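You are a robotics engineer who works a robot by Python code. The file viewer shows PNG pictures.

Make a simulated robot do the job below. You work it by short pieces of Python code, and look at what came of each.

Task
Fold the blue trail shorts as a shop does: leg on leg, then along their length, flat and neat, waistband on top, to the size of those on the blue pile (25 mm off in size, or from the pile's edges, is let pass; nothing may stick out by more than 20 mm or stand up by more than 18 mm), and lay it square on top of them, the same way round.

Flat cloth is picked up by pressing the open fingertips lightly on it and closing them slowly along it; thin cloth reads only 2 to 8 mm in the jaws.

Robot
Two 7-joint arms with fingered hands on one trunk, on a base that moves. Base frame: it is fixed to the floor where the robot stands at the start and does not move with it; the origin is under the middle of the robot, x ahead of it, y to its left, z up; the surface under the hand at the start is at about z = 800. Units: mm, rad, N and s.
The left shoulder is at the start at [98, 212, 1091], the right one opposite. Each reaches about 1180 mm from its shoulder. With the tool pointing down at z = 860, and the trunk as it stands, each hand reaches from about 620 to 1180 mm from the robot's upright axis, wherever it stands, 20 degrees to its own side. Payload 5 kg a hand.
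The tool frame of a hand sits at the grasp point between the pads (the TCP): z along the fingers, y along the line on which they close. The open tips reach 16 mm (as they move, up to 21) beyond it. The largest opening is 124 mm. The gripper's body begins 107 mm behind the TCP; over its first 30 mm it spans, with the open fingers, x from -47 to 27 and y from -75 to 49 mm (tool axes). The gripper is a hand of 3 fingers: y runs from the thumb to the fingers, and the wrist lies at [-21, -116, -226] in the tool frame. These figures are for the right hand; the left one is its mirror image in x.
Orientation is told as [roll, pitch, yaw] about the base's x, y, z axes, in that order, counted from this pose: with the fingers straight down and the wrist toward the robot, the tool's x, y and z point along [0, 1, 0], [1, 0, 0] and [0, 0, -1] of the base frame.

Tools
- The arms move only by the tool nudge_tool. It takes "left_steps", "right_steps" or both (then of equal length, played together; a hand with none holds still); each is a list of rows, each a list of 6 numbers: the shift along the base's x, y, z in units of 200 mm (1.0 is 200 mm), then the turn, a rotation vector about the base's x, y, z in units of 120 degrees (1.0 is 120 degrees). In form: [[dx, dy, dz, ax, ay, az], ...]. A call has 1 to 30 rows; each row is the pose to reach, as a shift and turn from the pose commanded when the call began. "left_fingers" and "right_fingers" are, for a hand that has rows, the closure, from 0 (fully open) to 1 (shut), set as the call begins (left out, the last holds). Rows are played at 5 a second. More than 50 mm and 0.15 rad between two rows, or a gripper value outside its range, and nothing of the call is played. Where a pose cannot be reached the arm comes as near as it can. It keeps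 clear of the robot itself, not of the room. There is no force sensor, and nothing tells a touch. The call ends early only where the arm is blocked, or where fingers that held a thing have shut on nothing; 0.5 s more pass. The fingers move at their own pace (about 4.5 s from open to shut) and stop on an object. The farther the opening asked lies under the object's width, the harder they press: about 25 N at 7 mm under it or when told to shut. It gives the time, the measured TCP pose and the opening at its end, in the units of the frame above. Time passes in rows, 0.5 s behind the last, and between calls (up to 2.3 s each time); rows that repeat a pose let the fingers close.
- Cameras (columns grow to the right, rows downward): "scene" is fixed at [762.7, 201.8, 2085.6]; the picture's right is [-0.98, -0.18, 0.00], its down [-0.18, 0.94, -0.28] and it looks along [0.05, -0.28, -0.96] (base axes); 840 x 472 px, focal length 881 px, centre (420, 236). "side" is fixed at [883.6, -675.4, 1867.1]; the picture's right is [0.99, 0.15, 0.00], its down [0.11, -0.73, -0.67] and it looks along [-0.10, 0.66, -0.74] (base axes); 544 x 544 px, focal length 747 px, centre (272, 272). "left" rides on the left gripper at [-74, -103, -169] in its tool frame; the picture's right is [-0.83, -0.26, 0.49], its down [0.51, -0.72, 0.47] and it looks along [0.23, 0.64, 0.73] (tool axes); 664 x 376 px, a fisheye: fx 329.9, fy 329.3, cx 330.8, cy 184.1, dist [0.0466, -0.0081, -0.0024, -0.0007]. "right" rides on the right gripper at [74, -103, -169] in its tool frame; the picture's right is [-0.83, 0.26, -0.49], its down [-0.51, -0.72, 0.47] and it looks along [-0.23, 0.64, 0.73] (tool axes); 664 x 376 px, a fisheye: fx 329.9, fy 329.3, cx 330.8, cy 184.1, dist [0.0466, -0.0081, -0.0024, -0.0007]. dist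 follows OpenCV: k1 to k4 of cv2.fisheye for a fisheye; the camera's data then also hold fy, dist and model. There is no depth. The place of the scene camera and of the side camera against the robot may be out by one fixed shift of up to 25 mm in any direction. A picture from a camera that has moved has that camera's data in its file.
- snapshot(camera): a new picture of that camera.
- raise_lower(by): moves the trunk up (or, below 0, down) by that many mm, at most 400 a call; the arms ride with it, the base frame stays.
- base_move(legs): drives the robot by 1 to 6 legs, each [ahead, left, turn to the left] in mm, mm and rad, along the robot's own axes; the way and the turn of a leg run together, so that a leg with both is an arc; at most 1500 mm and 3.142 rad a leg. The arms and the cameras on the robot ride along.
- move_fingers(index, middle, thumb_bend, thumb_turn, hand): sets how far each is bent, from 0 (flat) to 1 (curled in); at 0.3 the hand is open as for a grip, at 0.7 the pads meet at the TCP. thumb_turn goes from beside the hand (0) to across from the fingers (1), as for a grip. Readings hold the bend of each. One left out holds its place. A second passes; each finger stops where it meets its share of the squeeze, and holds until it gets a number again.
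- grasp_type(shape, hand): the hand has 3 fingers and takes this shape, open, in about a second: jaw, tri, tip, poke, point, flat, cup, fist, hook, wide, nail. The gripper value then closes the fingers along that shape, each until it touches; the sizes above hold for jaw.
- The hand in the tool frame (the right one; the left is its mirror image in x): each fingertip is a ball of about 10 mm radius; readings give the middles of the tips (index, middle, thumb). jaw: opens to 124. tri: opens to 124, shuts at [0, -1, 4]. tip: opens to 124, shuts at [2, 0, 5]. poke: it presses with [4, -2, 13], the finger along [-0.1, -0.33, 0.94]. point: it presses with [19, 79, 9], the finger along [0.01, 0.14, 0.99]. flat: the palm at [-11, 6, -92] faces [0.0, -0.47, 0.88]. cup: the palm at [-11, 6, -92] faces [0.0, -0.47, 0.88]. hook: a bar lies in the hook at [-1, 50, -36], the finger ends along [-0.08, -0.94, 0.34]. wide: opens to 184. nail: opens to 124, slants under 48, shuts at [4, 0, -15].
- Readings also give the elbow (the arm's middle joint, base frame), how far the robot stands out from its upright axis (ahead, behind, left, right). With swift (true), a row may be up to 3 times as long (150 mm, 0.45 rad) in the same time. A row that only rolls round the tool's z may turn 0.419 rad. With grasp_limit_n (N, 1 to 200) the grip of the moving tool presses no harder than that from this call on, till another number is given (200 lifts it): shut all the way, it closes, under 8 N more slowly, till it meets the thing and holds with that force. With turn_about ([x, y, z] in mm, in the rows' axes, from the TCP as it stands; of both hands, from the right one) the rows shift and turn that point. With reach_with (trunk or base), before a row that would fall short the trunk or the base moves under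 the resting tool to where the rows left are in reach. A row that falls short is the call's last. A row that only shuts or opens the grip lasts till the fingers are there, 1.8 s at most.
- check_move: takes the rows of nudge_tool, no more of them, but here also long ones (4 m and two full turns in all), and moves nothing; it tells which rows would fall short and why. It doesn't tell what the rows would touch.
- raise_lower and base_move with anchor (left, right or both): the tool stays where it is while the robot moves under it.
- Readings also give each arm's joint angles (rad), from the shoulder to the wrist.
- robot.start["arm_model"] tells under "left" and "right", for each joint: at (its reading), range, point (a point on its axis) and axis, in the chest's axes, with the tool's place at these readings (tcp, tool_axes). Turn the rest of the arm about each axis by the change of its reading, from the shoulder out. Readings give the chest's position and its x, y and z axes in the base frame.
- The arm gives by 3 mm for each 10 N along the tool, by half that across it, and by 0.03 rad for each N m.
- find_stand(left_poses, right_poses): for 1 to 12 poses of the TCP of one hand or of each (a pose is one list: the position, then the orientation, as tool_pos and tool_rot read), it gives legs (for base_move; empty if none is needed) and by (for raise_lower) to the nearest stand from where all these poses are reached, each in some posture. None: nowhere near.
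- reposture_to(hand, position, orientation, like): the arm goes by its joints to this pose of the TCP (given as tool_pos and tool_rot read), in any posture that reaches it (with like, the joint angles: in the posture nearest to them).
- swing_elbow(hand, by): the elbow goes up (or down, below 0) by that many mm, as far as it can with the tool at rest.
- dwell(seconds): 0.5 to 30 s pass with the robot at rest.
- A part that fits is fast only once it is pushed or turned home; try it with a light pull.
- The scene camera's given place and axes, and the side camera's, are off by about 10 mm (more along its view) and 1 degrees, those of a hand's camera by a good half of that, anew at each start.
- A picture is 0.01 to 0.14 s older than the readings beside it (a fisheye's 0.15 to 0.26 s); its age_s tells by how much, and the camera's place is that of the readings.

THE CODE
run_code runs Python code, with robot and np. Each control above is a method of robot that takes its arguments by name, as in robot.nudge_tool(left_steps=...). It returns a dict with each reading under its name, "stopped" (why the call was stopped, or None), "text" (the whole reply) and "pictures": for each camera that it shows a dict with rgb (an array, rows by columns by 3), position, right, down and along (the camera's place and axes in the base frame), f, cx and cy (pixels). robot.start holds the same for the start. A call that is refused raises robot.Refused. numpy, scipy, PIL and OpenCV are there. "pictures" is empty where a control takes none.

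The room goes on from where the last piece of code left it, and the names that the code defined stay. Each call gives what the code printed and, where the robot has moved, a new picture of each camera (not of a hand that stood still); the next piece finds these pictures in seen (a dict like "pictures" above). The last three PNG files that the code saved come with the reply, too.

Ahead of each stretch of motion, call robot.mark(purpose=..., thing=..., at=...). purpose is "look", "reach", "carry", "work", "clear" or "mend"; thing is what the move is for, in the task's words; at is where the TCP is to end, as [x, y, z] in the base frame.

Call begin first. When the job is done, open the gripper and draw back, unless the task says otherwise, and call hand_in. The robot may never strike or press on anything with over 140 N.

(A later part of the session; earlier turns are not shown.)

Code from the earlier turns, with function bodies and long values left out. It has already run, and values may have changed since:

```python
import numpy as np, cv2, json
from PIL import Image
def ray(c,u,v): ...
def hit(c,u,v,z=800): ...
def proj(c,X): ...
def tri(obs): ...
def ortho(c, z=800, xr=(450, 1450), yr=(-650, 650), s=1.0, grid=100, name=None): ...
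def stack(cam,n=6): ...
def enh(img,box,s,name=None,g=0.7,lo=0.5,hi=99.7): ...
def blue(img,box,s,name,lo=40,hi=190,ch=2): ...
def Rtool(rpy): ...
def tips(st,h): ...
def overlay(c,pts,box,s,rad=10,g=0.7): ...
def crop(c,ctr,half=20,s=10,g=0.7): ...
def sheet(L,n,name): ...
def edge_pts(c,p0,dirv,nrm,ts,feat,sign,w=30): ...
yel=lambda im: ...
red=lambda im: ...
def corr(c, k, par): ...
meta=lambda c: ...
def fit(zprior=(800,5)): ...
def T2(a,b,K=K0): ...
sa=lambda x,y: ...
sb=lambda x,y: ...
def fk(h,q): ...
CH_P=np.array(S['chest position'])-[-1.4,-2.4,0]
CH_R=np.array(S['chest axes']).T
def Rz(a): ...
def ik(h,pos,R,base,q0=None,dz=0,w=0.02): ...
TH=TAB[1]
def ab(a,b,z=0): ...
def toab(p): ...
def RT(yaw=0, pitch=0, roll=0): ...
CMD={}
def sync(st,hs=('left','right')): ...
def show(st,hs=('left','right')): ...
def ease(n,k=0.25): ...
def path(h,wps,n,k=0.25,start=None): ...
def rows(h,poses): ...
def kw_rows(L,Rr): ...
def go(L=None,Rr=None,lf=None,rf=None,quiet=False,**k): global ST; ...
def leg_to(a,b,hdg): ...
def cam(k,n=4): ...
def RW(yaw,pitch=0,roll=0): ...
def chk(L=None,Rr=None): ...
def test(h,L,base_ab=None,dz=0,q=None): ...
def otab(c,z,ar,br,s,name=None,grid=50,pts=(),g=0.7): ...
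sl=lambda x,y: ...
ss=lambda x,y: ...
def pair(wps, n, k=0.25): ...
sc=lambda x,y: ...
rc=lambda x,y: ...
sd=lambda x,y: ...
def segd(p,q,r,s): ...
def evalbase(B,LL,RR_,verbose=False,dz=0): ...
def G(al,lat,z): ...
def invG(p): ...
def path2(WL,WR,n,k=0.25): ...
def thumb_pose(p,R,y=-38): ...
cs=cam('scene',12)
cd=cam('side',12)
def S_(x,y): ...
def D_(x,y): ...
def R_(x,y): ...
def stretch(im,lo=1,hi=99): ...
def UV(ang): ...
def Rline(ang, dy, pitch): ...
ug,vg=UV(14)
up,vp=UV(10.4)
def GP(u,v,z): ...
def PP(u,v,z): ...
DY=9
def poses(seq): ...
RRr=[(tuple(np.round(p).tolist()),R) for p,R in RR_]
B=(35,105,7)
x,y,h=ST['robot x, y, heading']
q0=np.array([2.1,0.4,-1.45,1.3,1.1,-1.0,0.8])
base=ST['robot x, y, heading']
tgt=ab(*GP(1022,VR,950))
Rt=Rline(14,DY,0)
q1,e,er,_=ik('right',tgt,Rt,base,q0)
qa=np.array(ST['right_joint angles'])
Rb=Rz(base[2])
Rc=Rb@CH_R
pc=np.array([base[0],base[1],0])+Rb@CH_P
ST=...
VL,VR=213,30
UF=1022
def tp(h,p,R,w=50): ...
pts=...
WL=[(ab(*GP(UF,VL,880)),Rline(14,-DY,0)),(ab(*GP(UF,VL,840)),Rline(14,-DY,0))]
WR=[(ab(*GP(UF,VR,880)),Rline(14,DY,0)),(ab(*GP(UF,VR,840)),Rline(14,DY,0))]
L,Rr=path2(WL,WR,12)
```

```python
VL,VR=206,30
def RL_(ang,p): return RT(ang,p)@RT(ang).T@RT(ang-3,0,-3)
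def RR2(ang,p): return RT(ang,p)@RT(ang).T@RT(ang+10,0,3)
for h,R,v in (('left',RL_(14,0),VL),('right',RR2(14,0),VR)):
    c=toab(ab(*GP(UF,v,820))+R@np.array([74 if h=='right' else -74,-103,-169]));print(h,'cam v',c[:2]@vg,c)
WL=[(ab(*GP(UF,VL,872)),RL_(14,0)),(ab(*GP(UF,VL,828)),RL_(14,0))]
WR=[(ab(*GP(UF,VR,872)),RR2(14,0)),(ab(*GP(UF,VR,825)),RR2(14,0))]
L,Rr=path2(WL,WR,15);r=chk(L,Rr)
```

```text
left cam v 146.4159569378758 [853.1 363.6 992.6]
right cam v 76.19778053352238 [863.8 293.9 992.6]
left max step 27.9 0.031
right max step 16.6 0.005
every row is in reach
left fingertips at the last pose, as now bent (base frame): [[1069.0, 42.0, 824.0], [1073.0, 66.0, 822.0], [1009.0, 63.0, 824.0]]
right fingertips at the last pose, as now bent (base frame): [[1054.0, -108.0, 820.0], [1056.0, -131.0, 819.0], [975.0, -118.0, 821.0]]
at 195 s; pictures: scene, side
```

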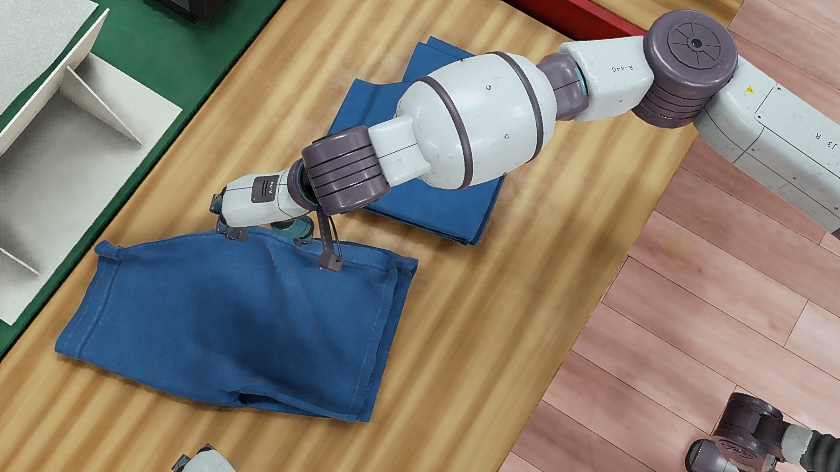

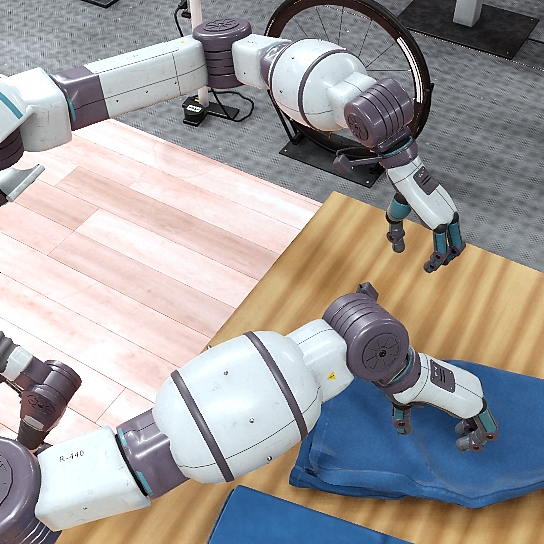

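```python
WL=[(ab(*GP(UF,VL,872)),RL_(14,0)),(ab(*GP(UF,VL,820)),RL_(14,0))]
WR=[(ab(*GP(UF,VR,872)),RR2(14,0)),(ab(*GP(UF,VR,817)),RR2(14,0))]
L,Rr=path2(WL,WR,16)
robot.mark(purpose='reach',thing='blue trail shorts, at the line of the crosswise fold',at=WR[-1][0].tolist())
go(L,Rr,lf=0.38,rf=0.38)
for h in ('left','right'): print([toab(t).round(1) for t in tips(ST,h)],ST[h+'_bend'])
```

```text
t 199.0 stopped None base [73.0, 87.8, -0.266] chest [150.2, 65.1, 1100.9]
left pos [1041.2   56.8  822.4] ab [942.2 446.8 822.4] dev [ 0.2 -0.4  2.4] [-0.001 -0.007 -0.003] w 76.7 bend [0.45, 0.45, 0.45, 0.99] 
   tips [[-9.5, 47.7, 4.3], [15.4, 48.1, 4.2], [0.4, -48.7, 4.9]] q [ 1.99  0.74 -1.34  1.48  0.96 -1.15  0.87] elbow [ 434.  671. 1019.]
right pos [1015.7 -117.   817.4] ab [984.4 276.3 817.4] dev [-0.  -0.   0.4] [-0.003 -0.002 -0.008] w 75.9 bend [0.45, 0.45, 0.46, 1.0] 
   tips [[7.5, 47.9, 5.0], [-14.7, 47.3, 4.8], [-0.2, -49.4, 4.3]] q [ 2.08  0.34 -1.47  1.24  1.07 -1.05  0.72] elbow [ 629. -156. 1036.]
[array([990.9, 446.3, 818.9]), array([986.6, 470.8, 817.7]), array([894.3, 437.8, 817.1])] [0.45, 0.45, 0.45, 0.99]
[array([1025.2,  302.5,  812.9]), array([1033.5,  282. ,  812. ]), array([939.1, 256.6, 813. ])] [0.45, 0.45, 0.46, 1.0]
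at 199 s; pictures: scene, right, left, side
```

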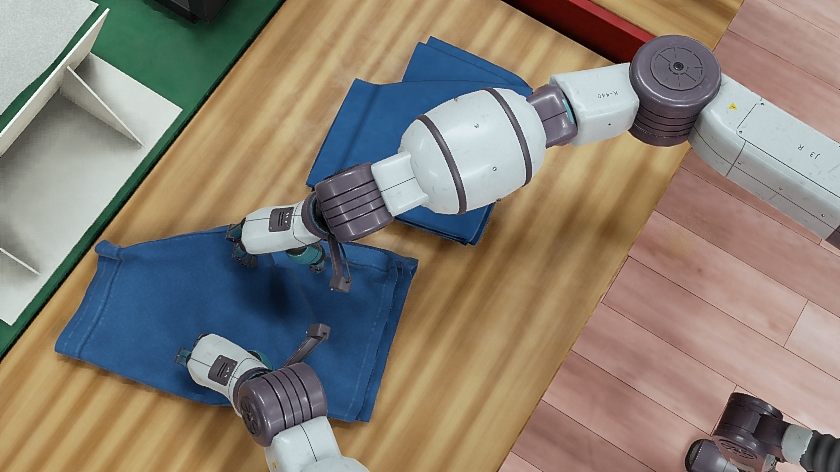

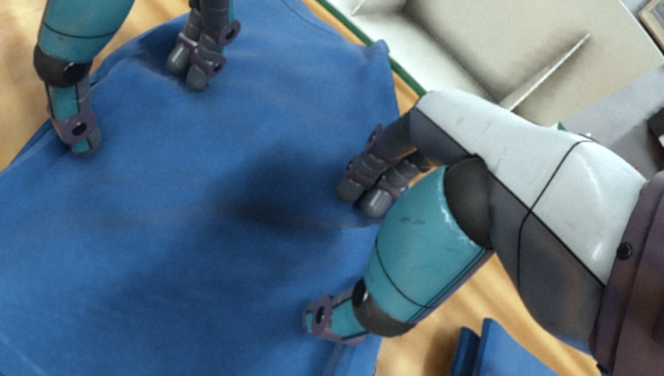

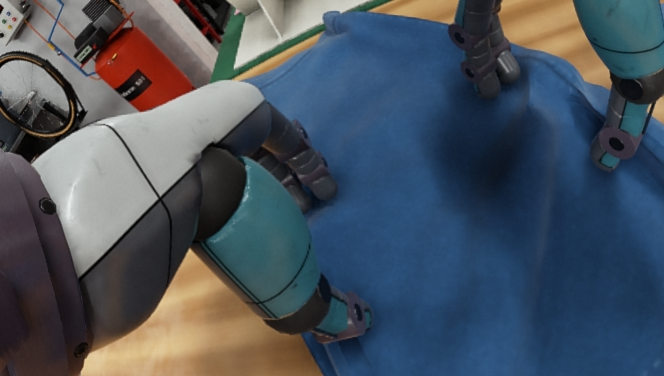

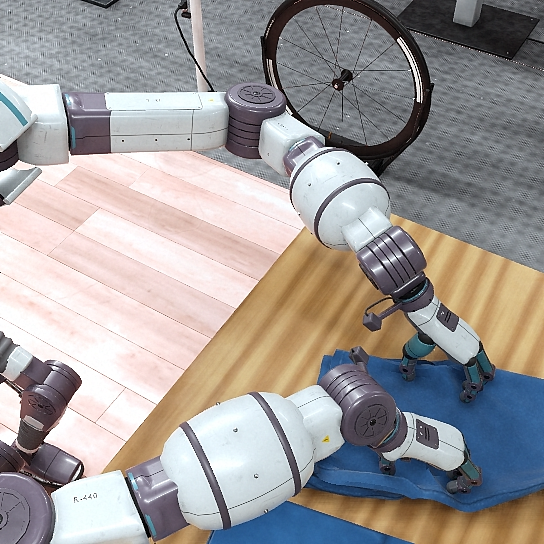

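```python
robot.mark(purpose='work',thing='blue trail shorts: pinch the fold line',at=ab(*GP(UF,VR,814)).tolist())
L=[(ab(*GP(UF,VL,819.5)),RL_(14,0))]*15
Rr=[(ab(*GP(UF,VR,813.5)),RR2(14,0))]*15
go(L,Rr,lf=1.0,rf=1.0,grasp_limit_n=16)
cl=cam('left',3);cr=cam('right',3)
Image.fromarray(np.vstack([enh(cl['rgb'],(200,0,664,376),2),enh(cr['rgb'],(0,0,464,376),2)])).save('h.png')
```

```text
t 202.5 stopped None base [73.0, 87.8, -0.266] chest [149.9, 65.3, 1100.9]
left pos [1040.4   56.6  822.2] ab [941.5 446.3 822.2] dev [-0.6 -0.6  2.7] [-0.005 -0.004 -0.003] w 8.1 bend [0.7, 0.7, 0.64, 1.0] 
   tips [[-8.7, 7.4, 4.5], [16.2, 11.1, 3.9], [-0.6, -19.3, 2.2]] q [ 1.99  0.74 -1.34  1.48  0.96 -1.15  0.87] elbow [ 434.  671. 1019.]
right pos [1016.2 -115.3  816.6] ab [984.2 278.1 816.6] dev [0.5 1.7 3.1] [-0.003 -0.004 -0.005] w 4.2 bend [0.7, 0.7, 0.62, 1.0] 
   tips [[8.6, 2.9, 5.2], [-16.8, 8.5, 4.3], [-0.2, -24.7, 4.1]] q [ 2.07  0.33 -1.46  1.24  1.07 -1.04  0.72] elbow [ 629. -156. 1035.]
at 203 s; pictures: scene, right, left, side, h.png
```

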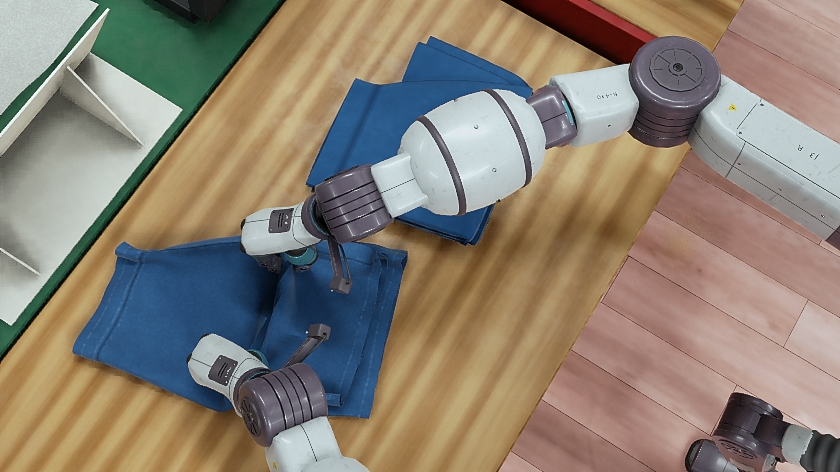

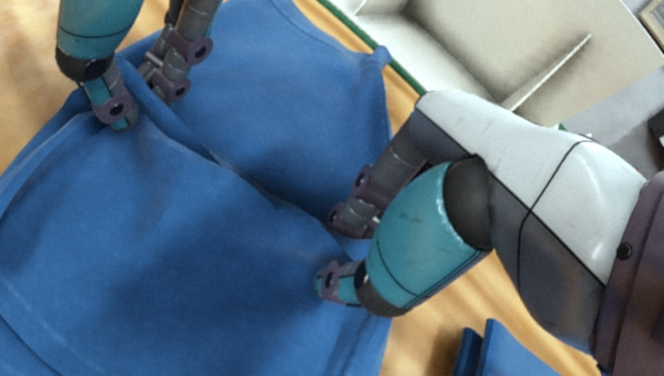

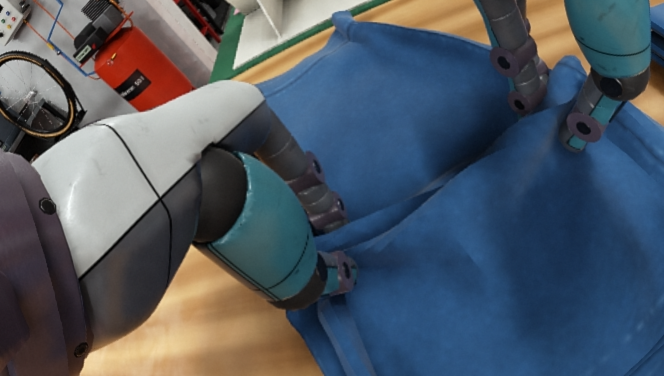

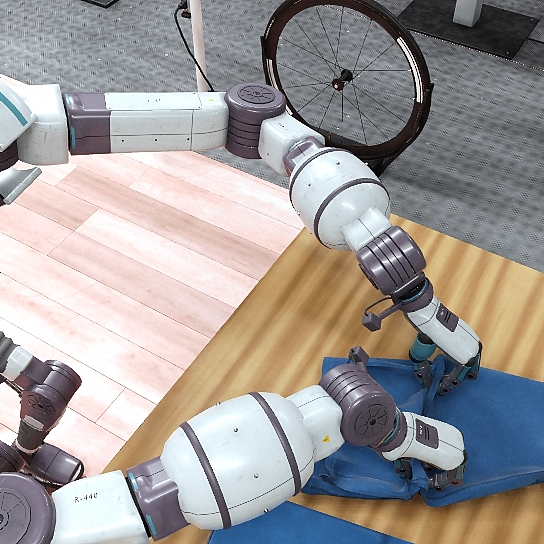

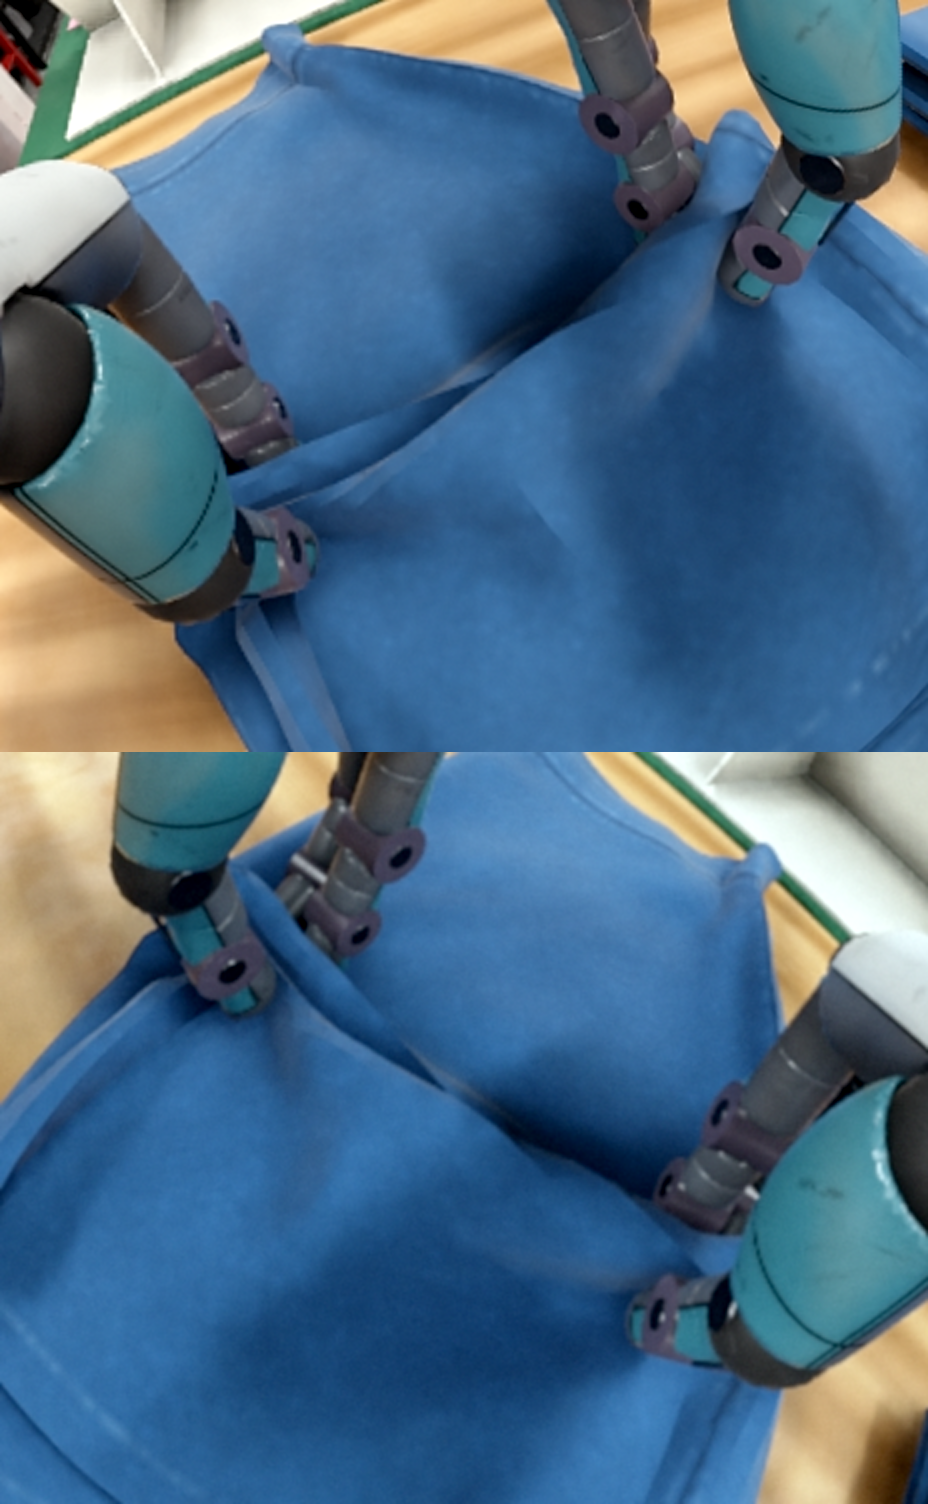

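```python
cs0=cs;cd0=cd
cs=cam('scene',6);cd=cam('side',6)
A=otab(cs0,812,(720,1260),(130,620),1.5);B=otab(cs,812,(720,1260),(130,620),1.5)
Image.fromarray(np.hstack([A,B])).save('g.png')
enh(cd['rgb'],(290,330,544,520),5,'d.png',g=0.7)
cl=cam('left',8);cr=cam('right',8)
Image.fromarray(np.hstack([enh(cl['rgb'],(270,190,470,376),3.6,g=0.6),enh(cr['rgb'],(30,10,230,196),3.6,g=0.6)])).save('h.png')
```

```text
at 203 s; pictures: g.png, d.png, h.png
```

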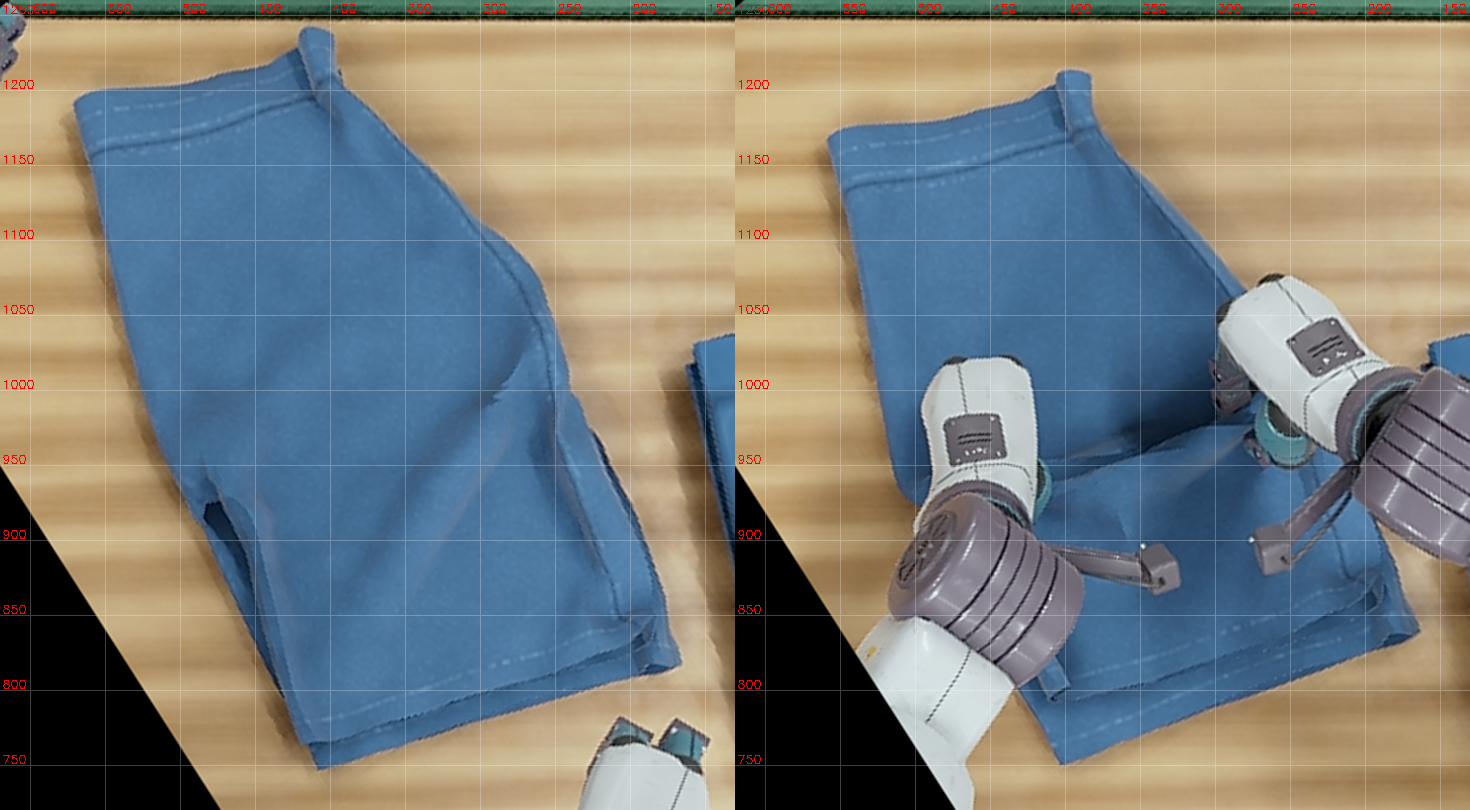

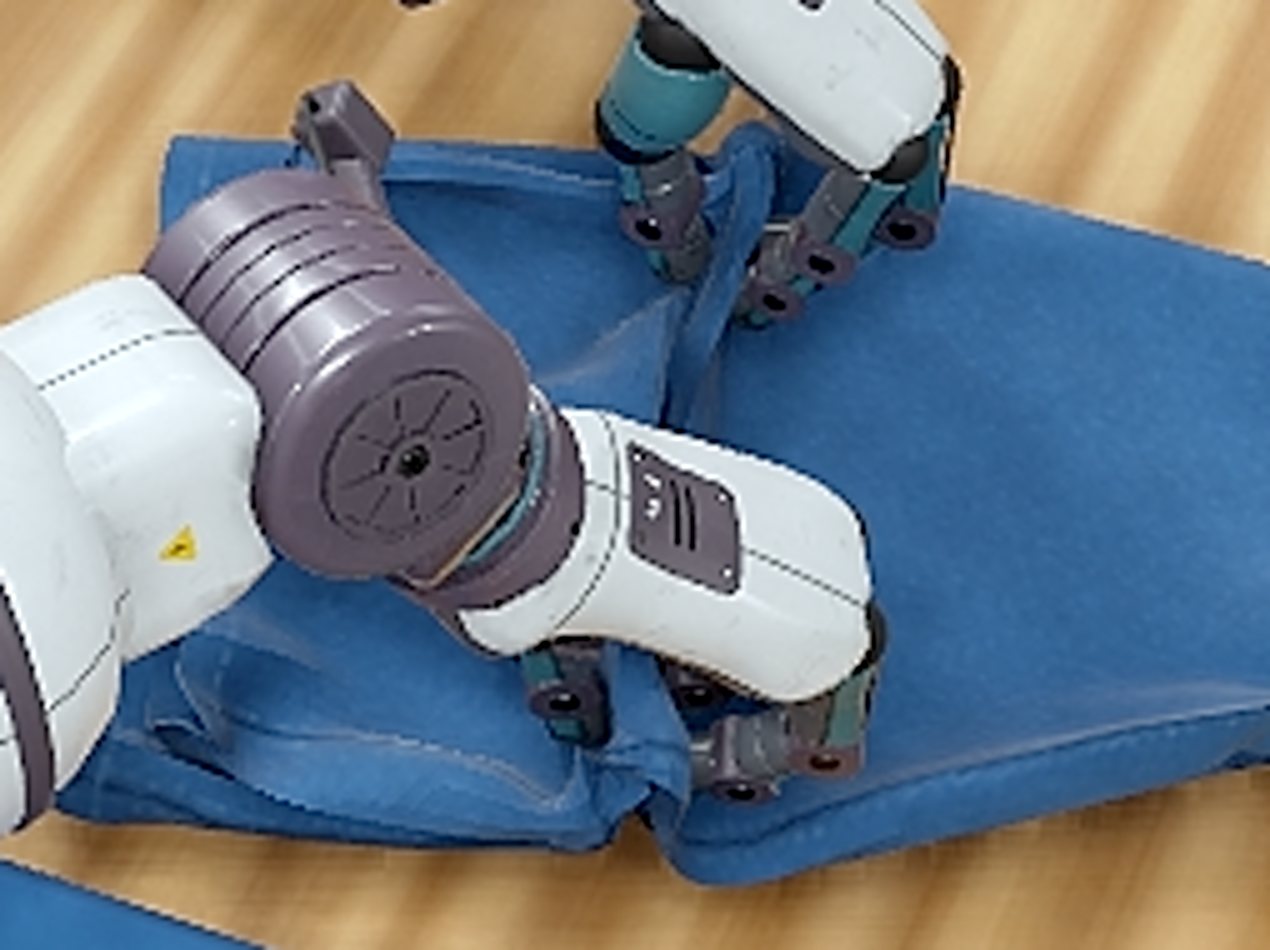

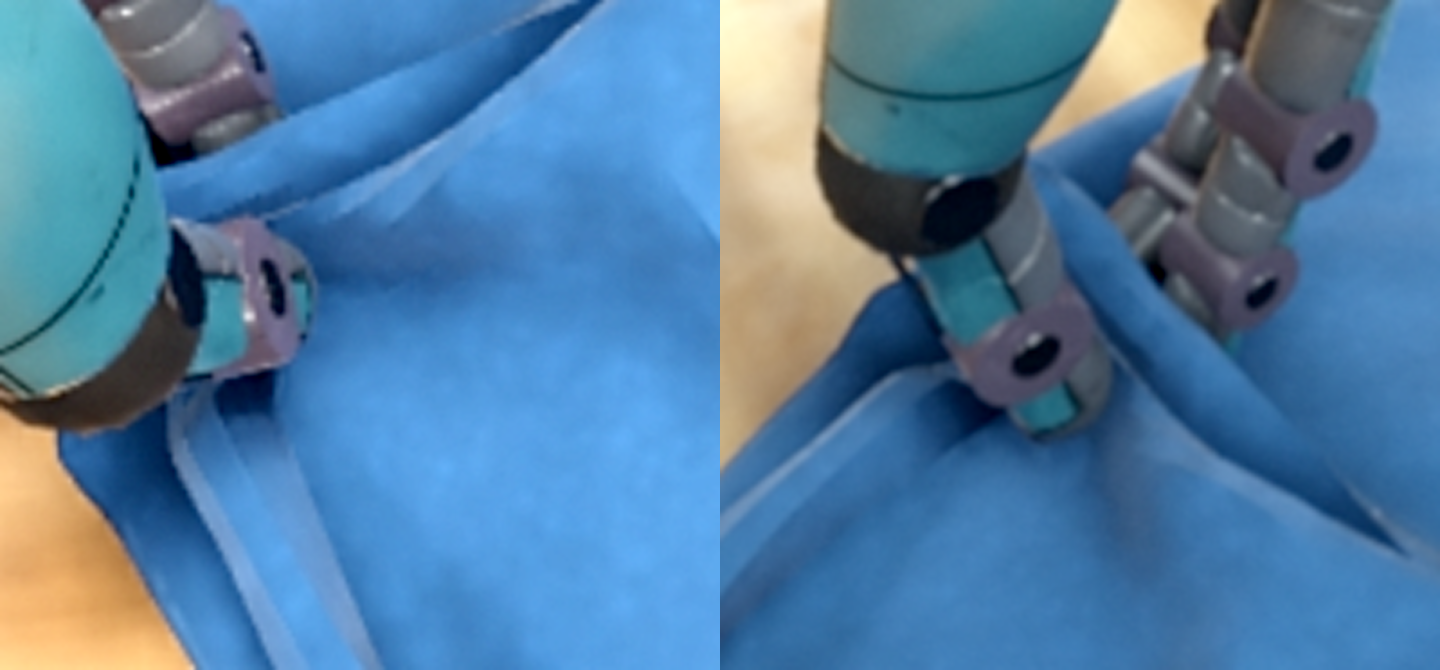

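```python
robot.mark(purpose='work',thing='blue trail shorts: lift by the fold line so they fold along their length',at=ab(*GP(UF,VR,910)).tolist())
WL=[(ab(*GP(UF,VL+1,912)),RL_(14,0))];WR=[(ab(*GP(UF,VR-1,908)),RR2(14,0))]
L,Rr=path2(WL,WR,9)
go(L,Rr)
cd=cam('side',4);enh(cd['rgb'],(290,310,544,520),4.5,'d.png',g=0.7)
```

```text
t 205.1 stopped None base [73.0, 87.8, -0.266] chest [150.7, 65.2, 1101.7]
left pos [1041.3   57.2  912.3] ab [942.1 447.2 912.3] dev [ 0.2 -1.   0.3] [-0.004 -0.002 -0.003] w 0.3 bend [0.69, 0.71, 0.67, 1.0] 
   tips [[-8.4, 7.1, 6.3], [16.0, 8.1, 4.2], [0.4, -17.0, 3.8]] q [ 2.08  0.74 -1.29  1.48  1.04 -1.26  0.82] elbow [ 440.  670. 1056.]
right pos [1016.1 -116.9  907.6] ab [984.7 276.5 907.6] dev [ 0.5  1.  -0.4] [-0.001 -0.002 -0.008] w 1.1 bend [0.7, 0.71, 0.64, 1.0] 
   tips [[10.4, 2.8, 5.3], [-15.8, 7.1, 4.9], [0.3, -19.7, 3.9]] q [ 2.16  0.33 -1.42  1.24  1.14 -1.14  0.68] elbow [ 632. -155. 1079.]
at 205 s; pictures: scene, right, left, side, d.png
```

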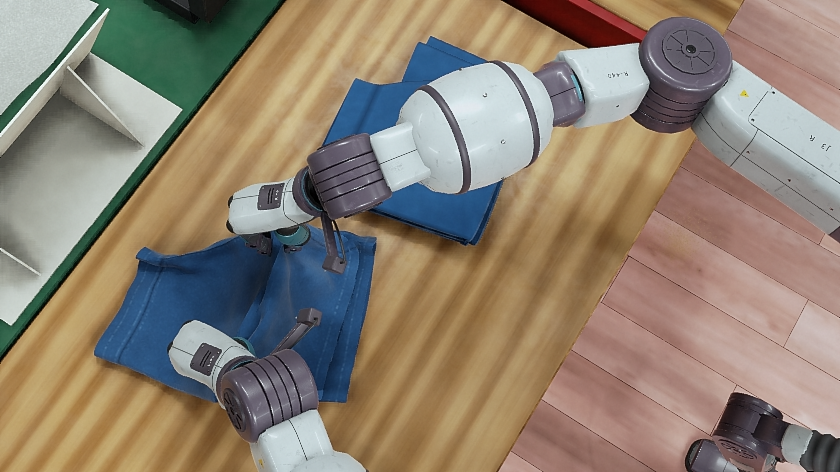

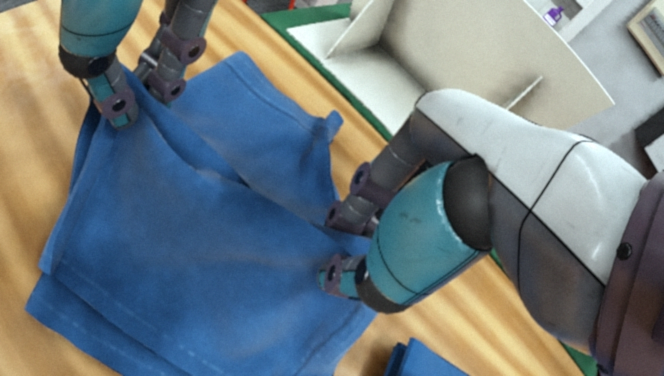

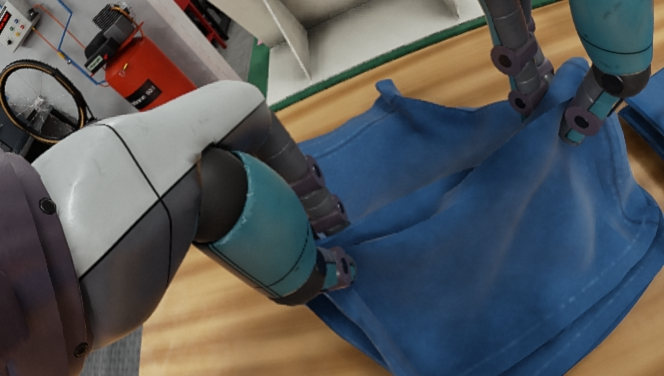

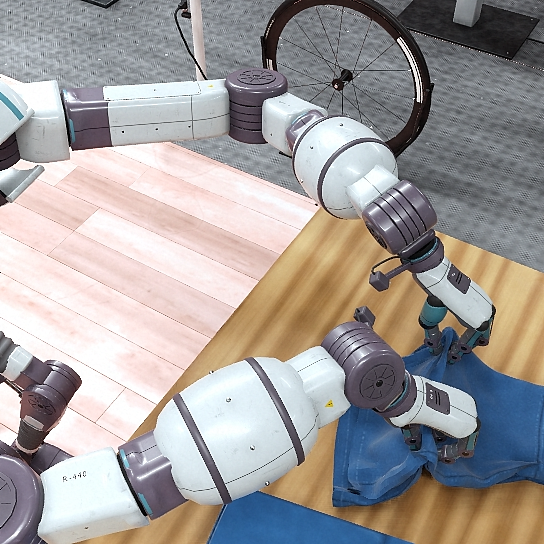

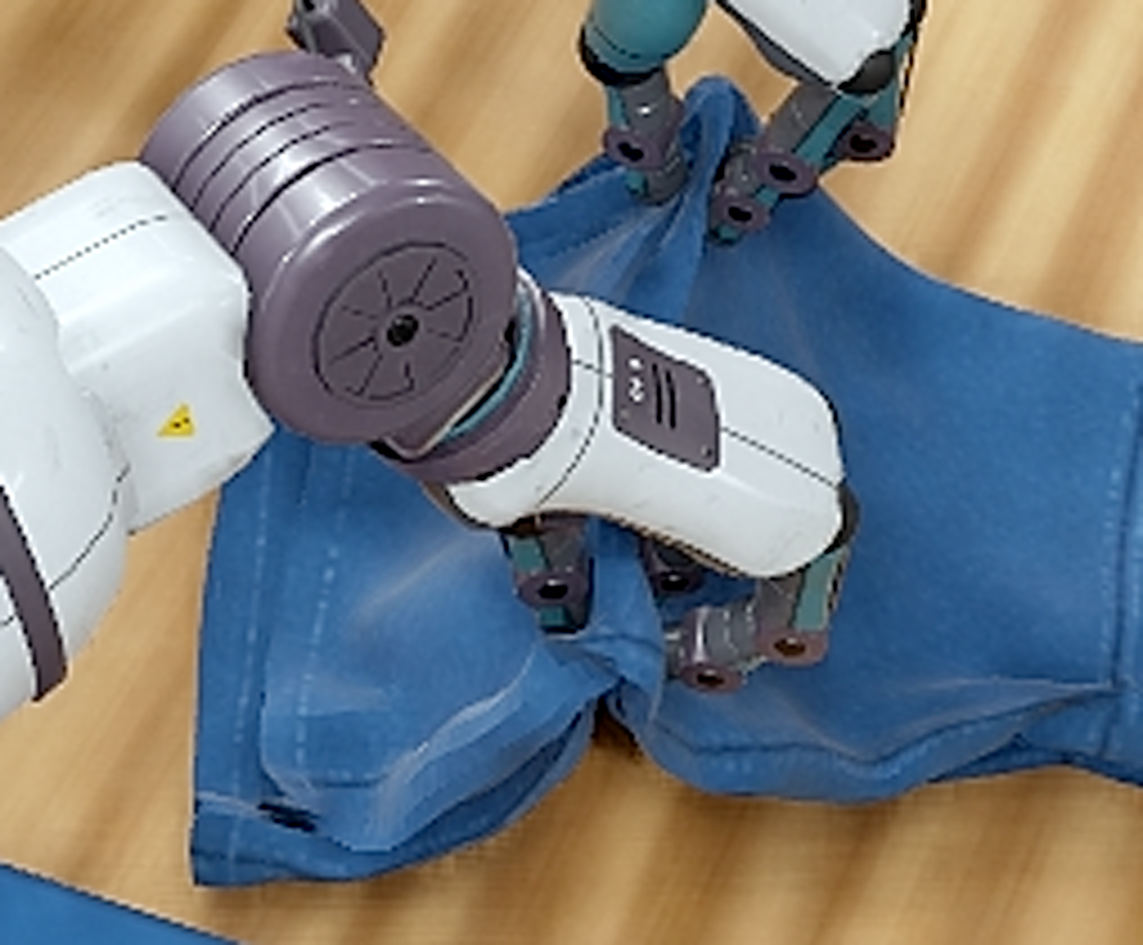

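```python
OFF=-31-262
def W2(kind,u,z,p,off=0,ang=None):
    if kind=='g': return (ab(*GP(u,VL+1.5+off,z+2)),RL_(14,p)),(ab(*GP(u,VR-1.5+off,z-2)),RR2(14,p))
    return (ab(*PP(u,VL+1.5+OFF+off,z+2)),RL_(10.4,p)),(ab(*PP(u,VR-1.5+OFF+off,z-2)),RR2(10.4,p))
W=[W2('g',1040,1010,-3),W2('g',1065,1095,-8,-15),W2('g',1080,1118,-10,-110),W2('p',1085,1112,-10,50),W2('p',1085,1085,-10)]
L,Rr=path2([w[0] for w in W],[w[1] for w in W],30)
r=robot.check_move(**kw_rows(L,Rr));print(r['text'])
print(max(np.linalg.norm(L[i+1][0]-L[i][0]) for i in range(29)))
if 'every row is in reach' in r['text']:
    robot.mark(purpose='carry',thing='folded blue trail shorts to the blue pile',at=Rr[-1][0].tolist())
    go(L,Rr)
```

```text
every row is in reach
left fingertips at the last pose, as now bent (base frame): [[1049.0, -318.0, 1083.0], [1057.0, -294.0, 1084.0], [1029.0, -303.0, 1080.0]]
right fingertips at the last pose, as now bent (base frame): [[1012.0, -472.0, 1079.0], [1015.0, -498.0, 1079.0], [989.0, -481.0, 1076.0]]
27.86424208698895
t 211.5 stopped None base [72.9, 87.8, -0.266] chest [150.7, 65.0, 1100.9]
left pos [1043.2 -307.9 1086.5] ab [1082.1  110.  1086.5] dev [-1.1 -1.4 -0.5] [0.002 0.005 0.002] w 0.3 bend [0.69, 0.71, 0.67, 1.0] 
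   tips [[-8.4, 7.1, 6.3], [16.0, 8.1, 4.2], [0.4, -17.0, 3.8]] q [ 2.34  0.02 -1.31  0.83  0.93 -1.26  0.84] elbow [ 578.  363. 1165.]
right pos [1007.7 -481.  1081.6] ab [1114.8  -63.6 1081.6] dev [ 0.1  0.7 -1.4] [0.002 0.001 0.   ] w 0.8 bend [0.7, 0.7, 0.65, 1.0] 
   tips [[10.1, 3.9, 5.2], [-14.6, 7.0, 5.2], [0.3, -19.7, 3.9]] q [ 2.29  0.62 -1.24  0.96  1.36 -1.11  0.1 ] elbow [ 591. -290. 1137.]
at 212 s; pictures: scene, right, left, side
```

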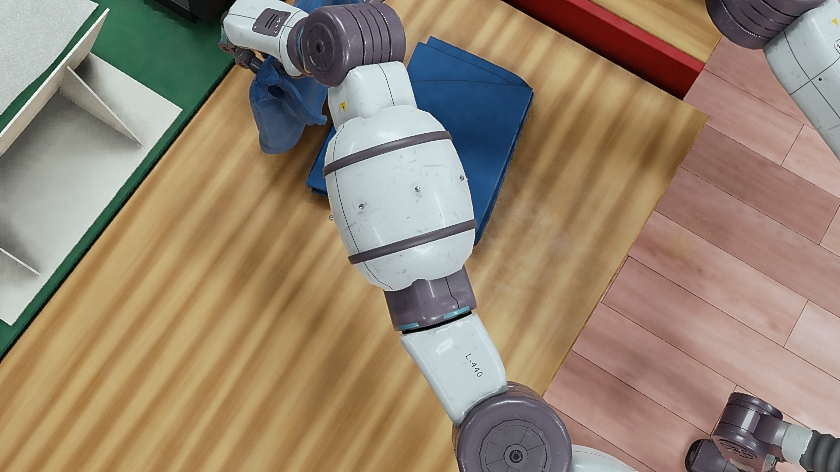

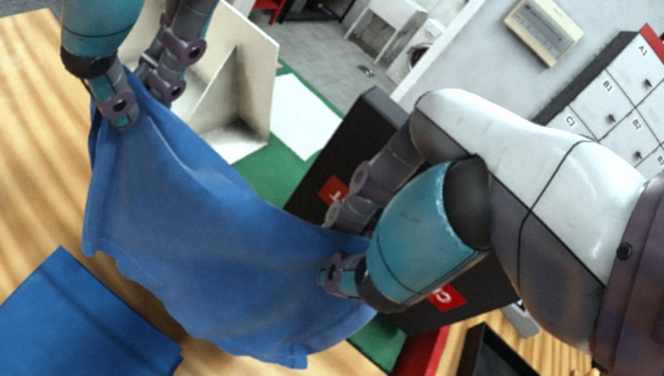

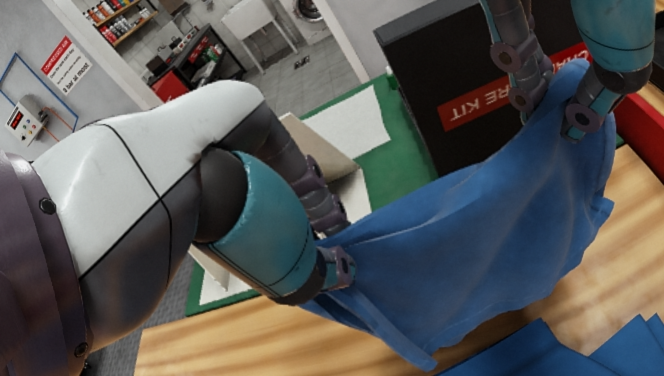

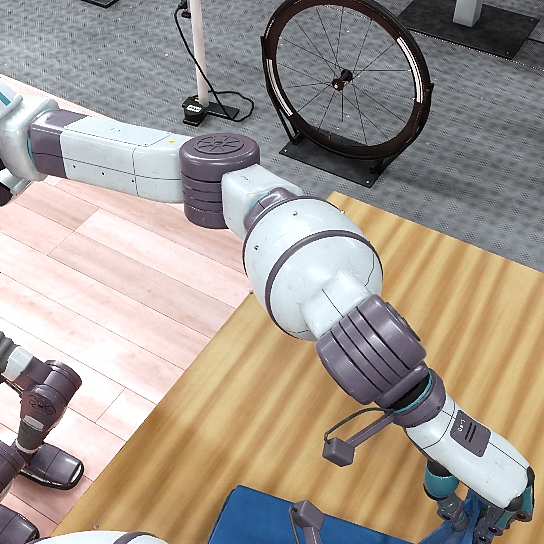

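```python
cs=cam('scene',8);cl=cam('left',8);cr=cam('right',8)
enh(cs['rgb'],(200,0,400,200),5,'s.png',g=0.55)
Image.fromarray(np.vstack([enh(cl['rgb'],(264,30,664,376),2.6,g=0.6),enh(cr['rgb'],(0,30,400,376),2.6,g=0.7)])).save('h.png')
```

```text
at 213 s; pictures: s.png, h.png
```

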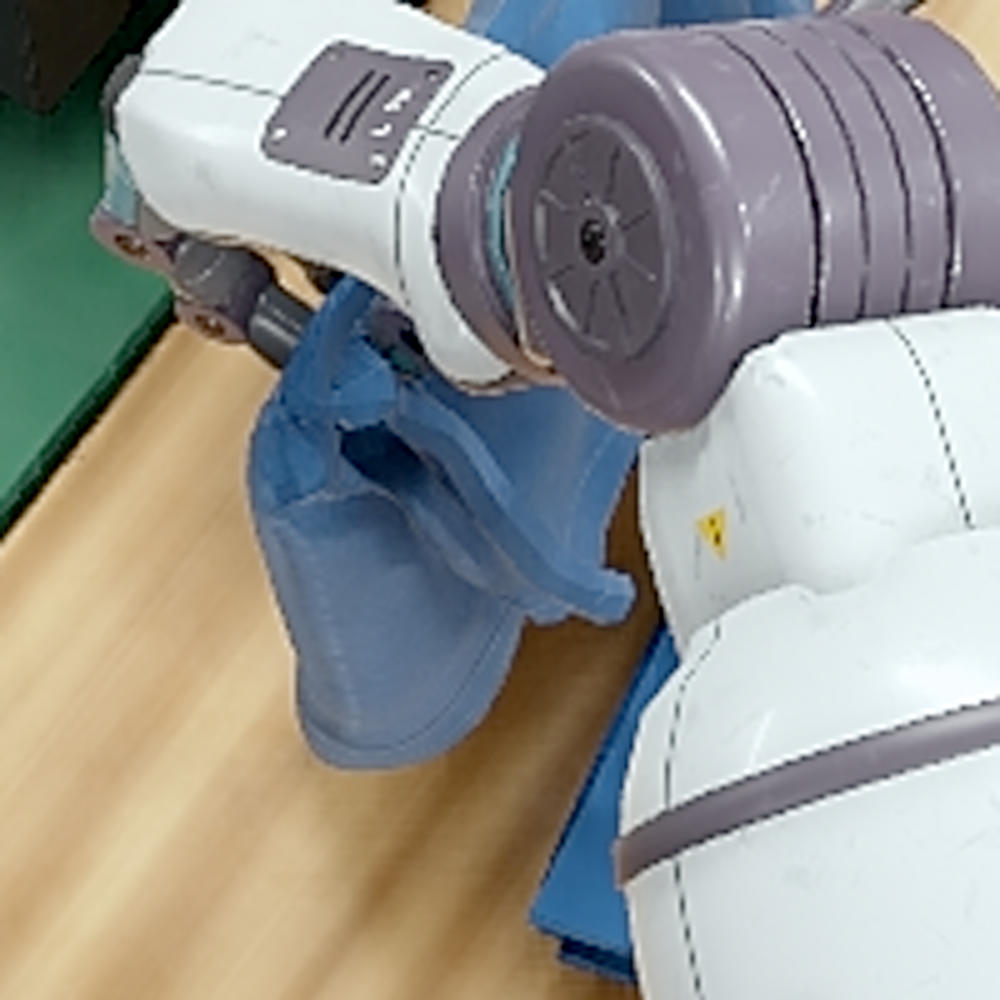

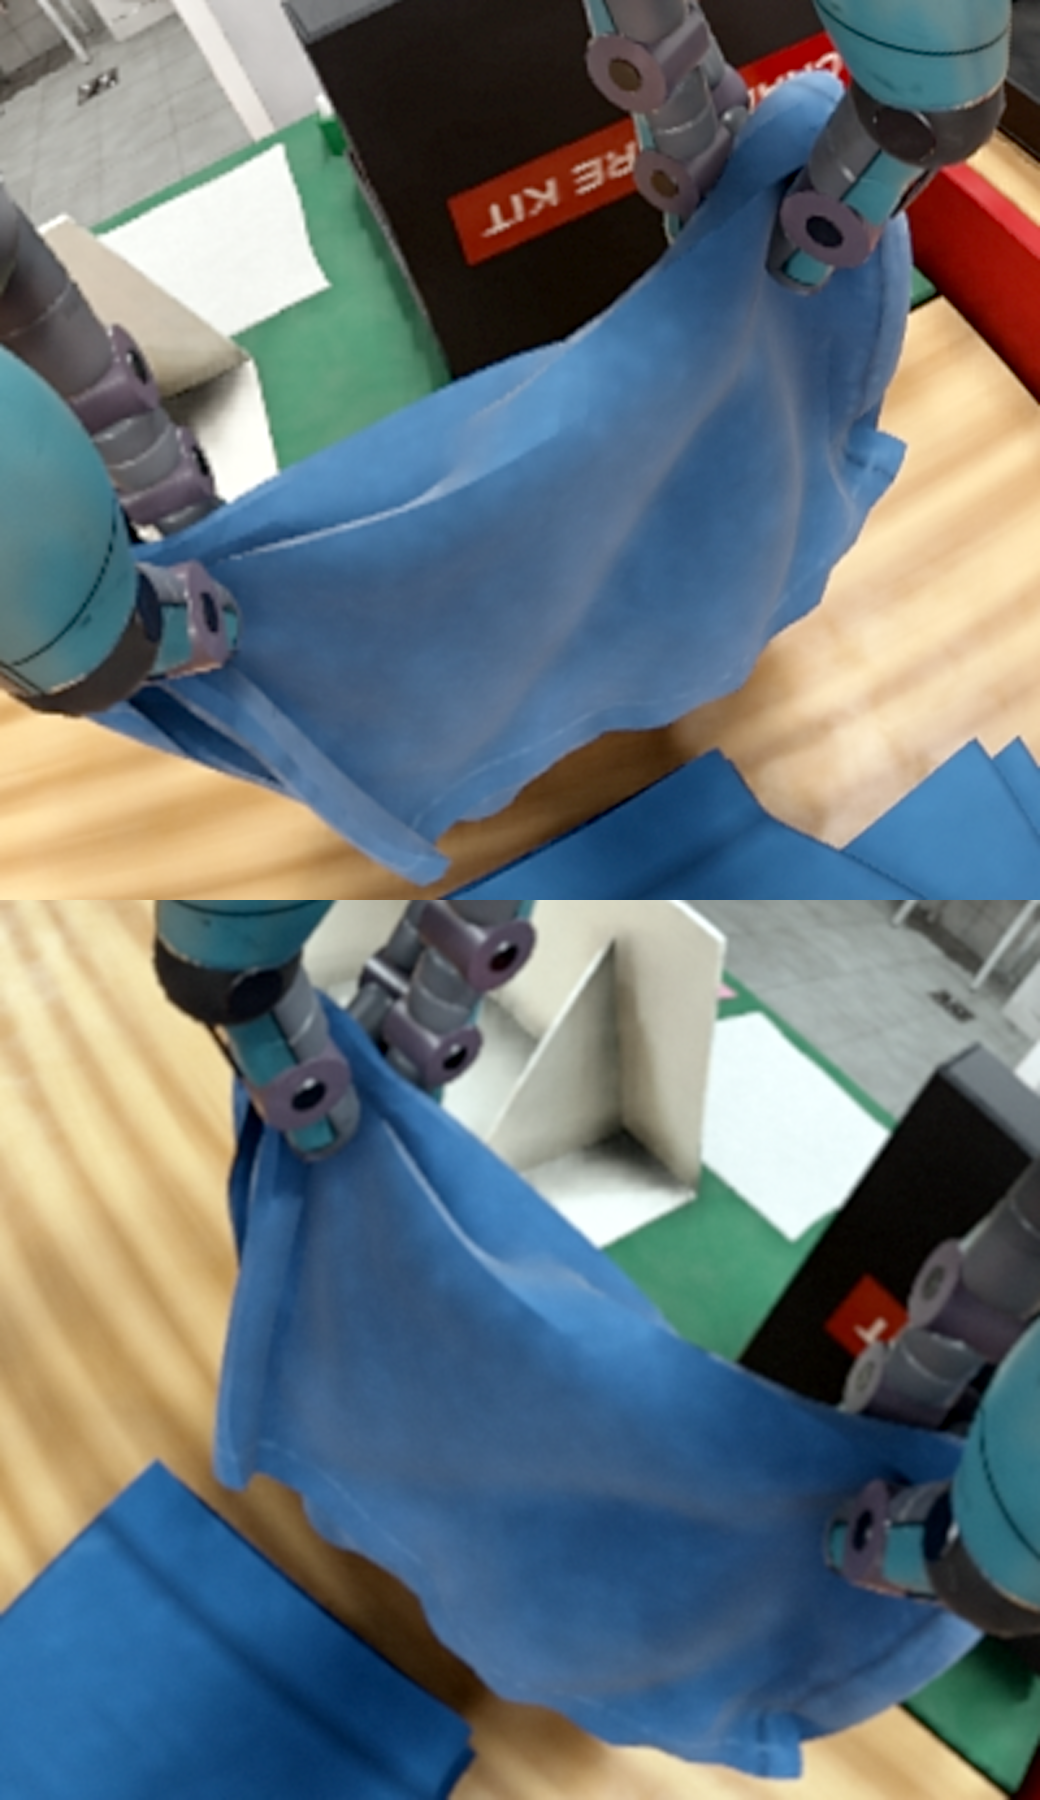

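```python
def Lc(x,y): return (cl,264+x/2.6,30+y/2.6)
def Rc_(x,y): return (cr,x/2.6,30+(y-900)/2.6)
def Sc(x,y): return (cs,200+x/5,y/5)
def puv(X):
    t=toab(X);return np.round([t[:2]@up,t[:2]@vp,t[2]])
for nm,o in [('top inner hem',[Lc(425,882),Rc_(228,1488),Sc(615,622)]),('low outer hem',[Lc(905,443),Rc_(802,1775)]),('top outer hem',[Lc(822,600),Rc_(690,1762)]),('pile wr',[Lc(718,748),Rc_(472,1728)]),('mid hem',[Lc(520,790),Rc_(305,1497)])]:
    X,e=tri(o);print(nm,puv(X),e)
for z in (830,850,870): print(z,'waist U',puv(hit(*Sc(370,770),z)),puv(hit(*Sc(298,715),z)),puv(hit(*Sc(500,680),z)))
for z in (1020,1050): print(z,'crotch',puv(hit(*Sc(265,510),z)))
print(puv(CMD['left'][0]),puv(CMD['right'][0]))
```

```text
top inner hem [1027.  -90.  925.] [array([ 5.5, -2.5]), array([-2.6, -3.8]), array([-0.1,  1.3])]
low outer hem [1063. -324.  944.] [array([0. , 0.1]), array([ 0.1, -0.1])]
top outer hem [1081. -309.  817.] [array([-1.2, -7.4]), array([-6.3,  4.1])]
pile wr [1039. -216.  827.] [array([-0.3, -0.7]), array([-0.5,  0.5])]
mid hem [1030. -131.  967.] [array([-0.1, -0.1]), array([-0.1,  0.1])]
830 waist U [1104.  -53.  830.] [1133.  -61.  830.] [1079.  -96.  830.]
850 waist U [1098.  -46.  850.] [1126.  -54.  850.] [1073.  -89.  850.]
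870 waist U [1091.  -40.  870.] [1119.  -48.  870.] [1067.  -82.  870.]
1020 crotch [1102.  -51. 1020.]
1050 crotch [1091.  -40. 1050.]
[1085.  -85. 1087.] [1085. -265. 1083.]
at 213 s; pictures: none, as the robot has not moved
```

```python
seq=[(1074,1054,-15),(1042,1014,-22),(1012,986,-28),(962,970,-33),(912,947,-39),(858,912,-46),(808,880,-52)]
W=[W2('p',u,z,p,5) for u,z,p in seq]
L,Rr=path2([w[0] for w in W],[w[1] for w in W],30,k=0.15)
r=robot.check_move(**kw_rows(L,Rr));print(r['text'])
if 'every row is in reach' in r['text']:
    robot.mark(purpose='carry',thing='folded blue trail shorts, laid on the blue pile',at=W2('p',785,869,-55,5)[1][0].tolist())
    go(L,Rr)
```

```text
every row is in reach
left fingertips at the last pose, as now bent (base frame): [[780.0, -256.0, 884.0], [786.0, -232.0, 886.0], [767.0, -243.0, 866.0]]
right fingertips at the last pose, as now bent (base frame): [[745.0, -411.0, 877.0], [745.0, -435.0, 882.0], [728.0, -421.0, 860.0]]
t 219.3 stopped None base [73.0, 87.8, -0.266] chest [150.6, 65.5, 1102.1]
left pos [ 774.3 -245.5  883. ] ab [809.6  66.  883. ] dev [ 0.  -0.8  1. ] [-0.003 -0.001 -0.001] w 0.3 bend [0.69, 0.71, 0.67, 1.0] 
   tips [[-8.4, 7.1, 6.3], [16.0, 8.1, 4.2], [0.6, -16.0, 3.6]] q [ 2.02  0.31 -1.75  2.02 -0.22 -1.72  1.7 ] elbow [ 545.  498. 1001.]
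right pos [ 737.9 -419.6  877.6] ab [ 841.8 -109.   877.6] dev [ 0.4  0.3 -0.4] [-0.     0.005 -0.004] w 0.8 bend [0.7, 0.7, 0.65, 1.0] 
   tips [[10.1, 3.9, 5.2], [-14.6, 7.0, 5.2], [-1.2, -18.9, 4.0]] q [ 1.28  1.32 -0.93  2.17 -0.4  -0.6   1.59] elbow [ 318. -530.  986.]
at 219 s; pictures: scene, right, left, side
```

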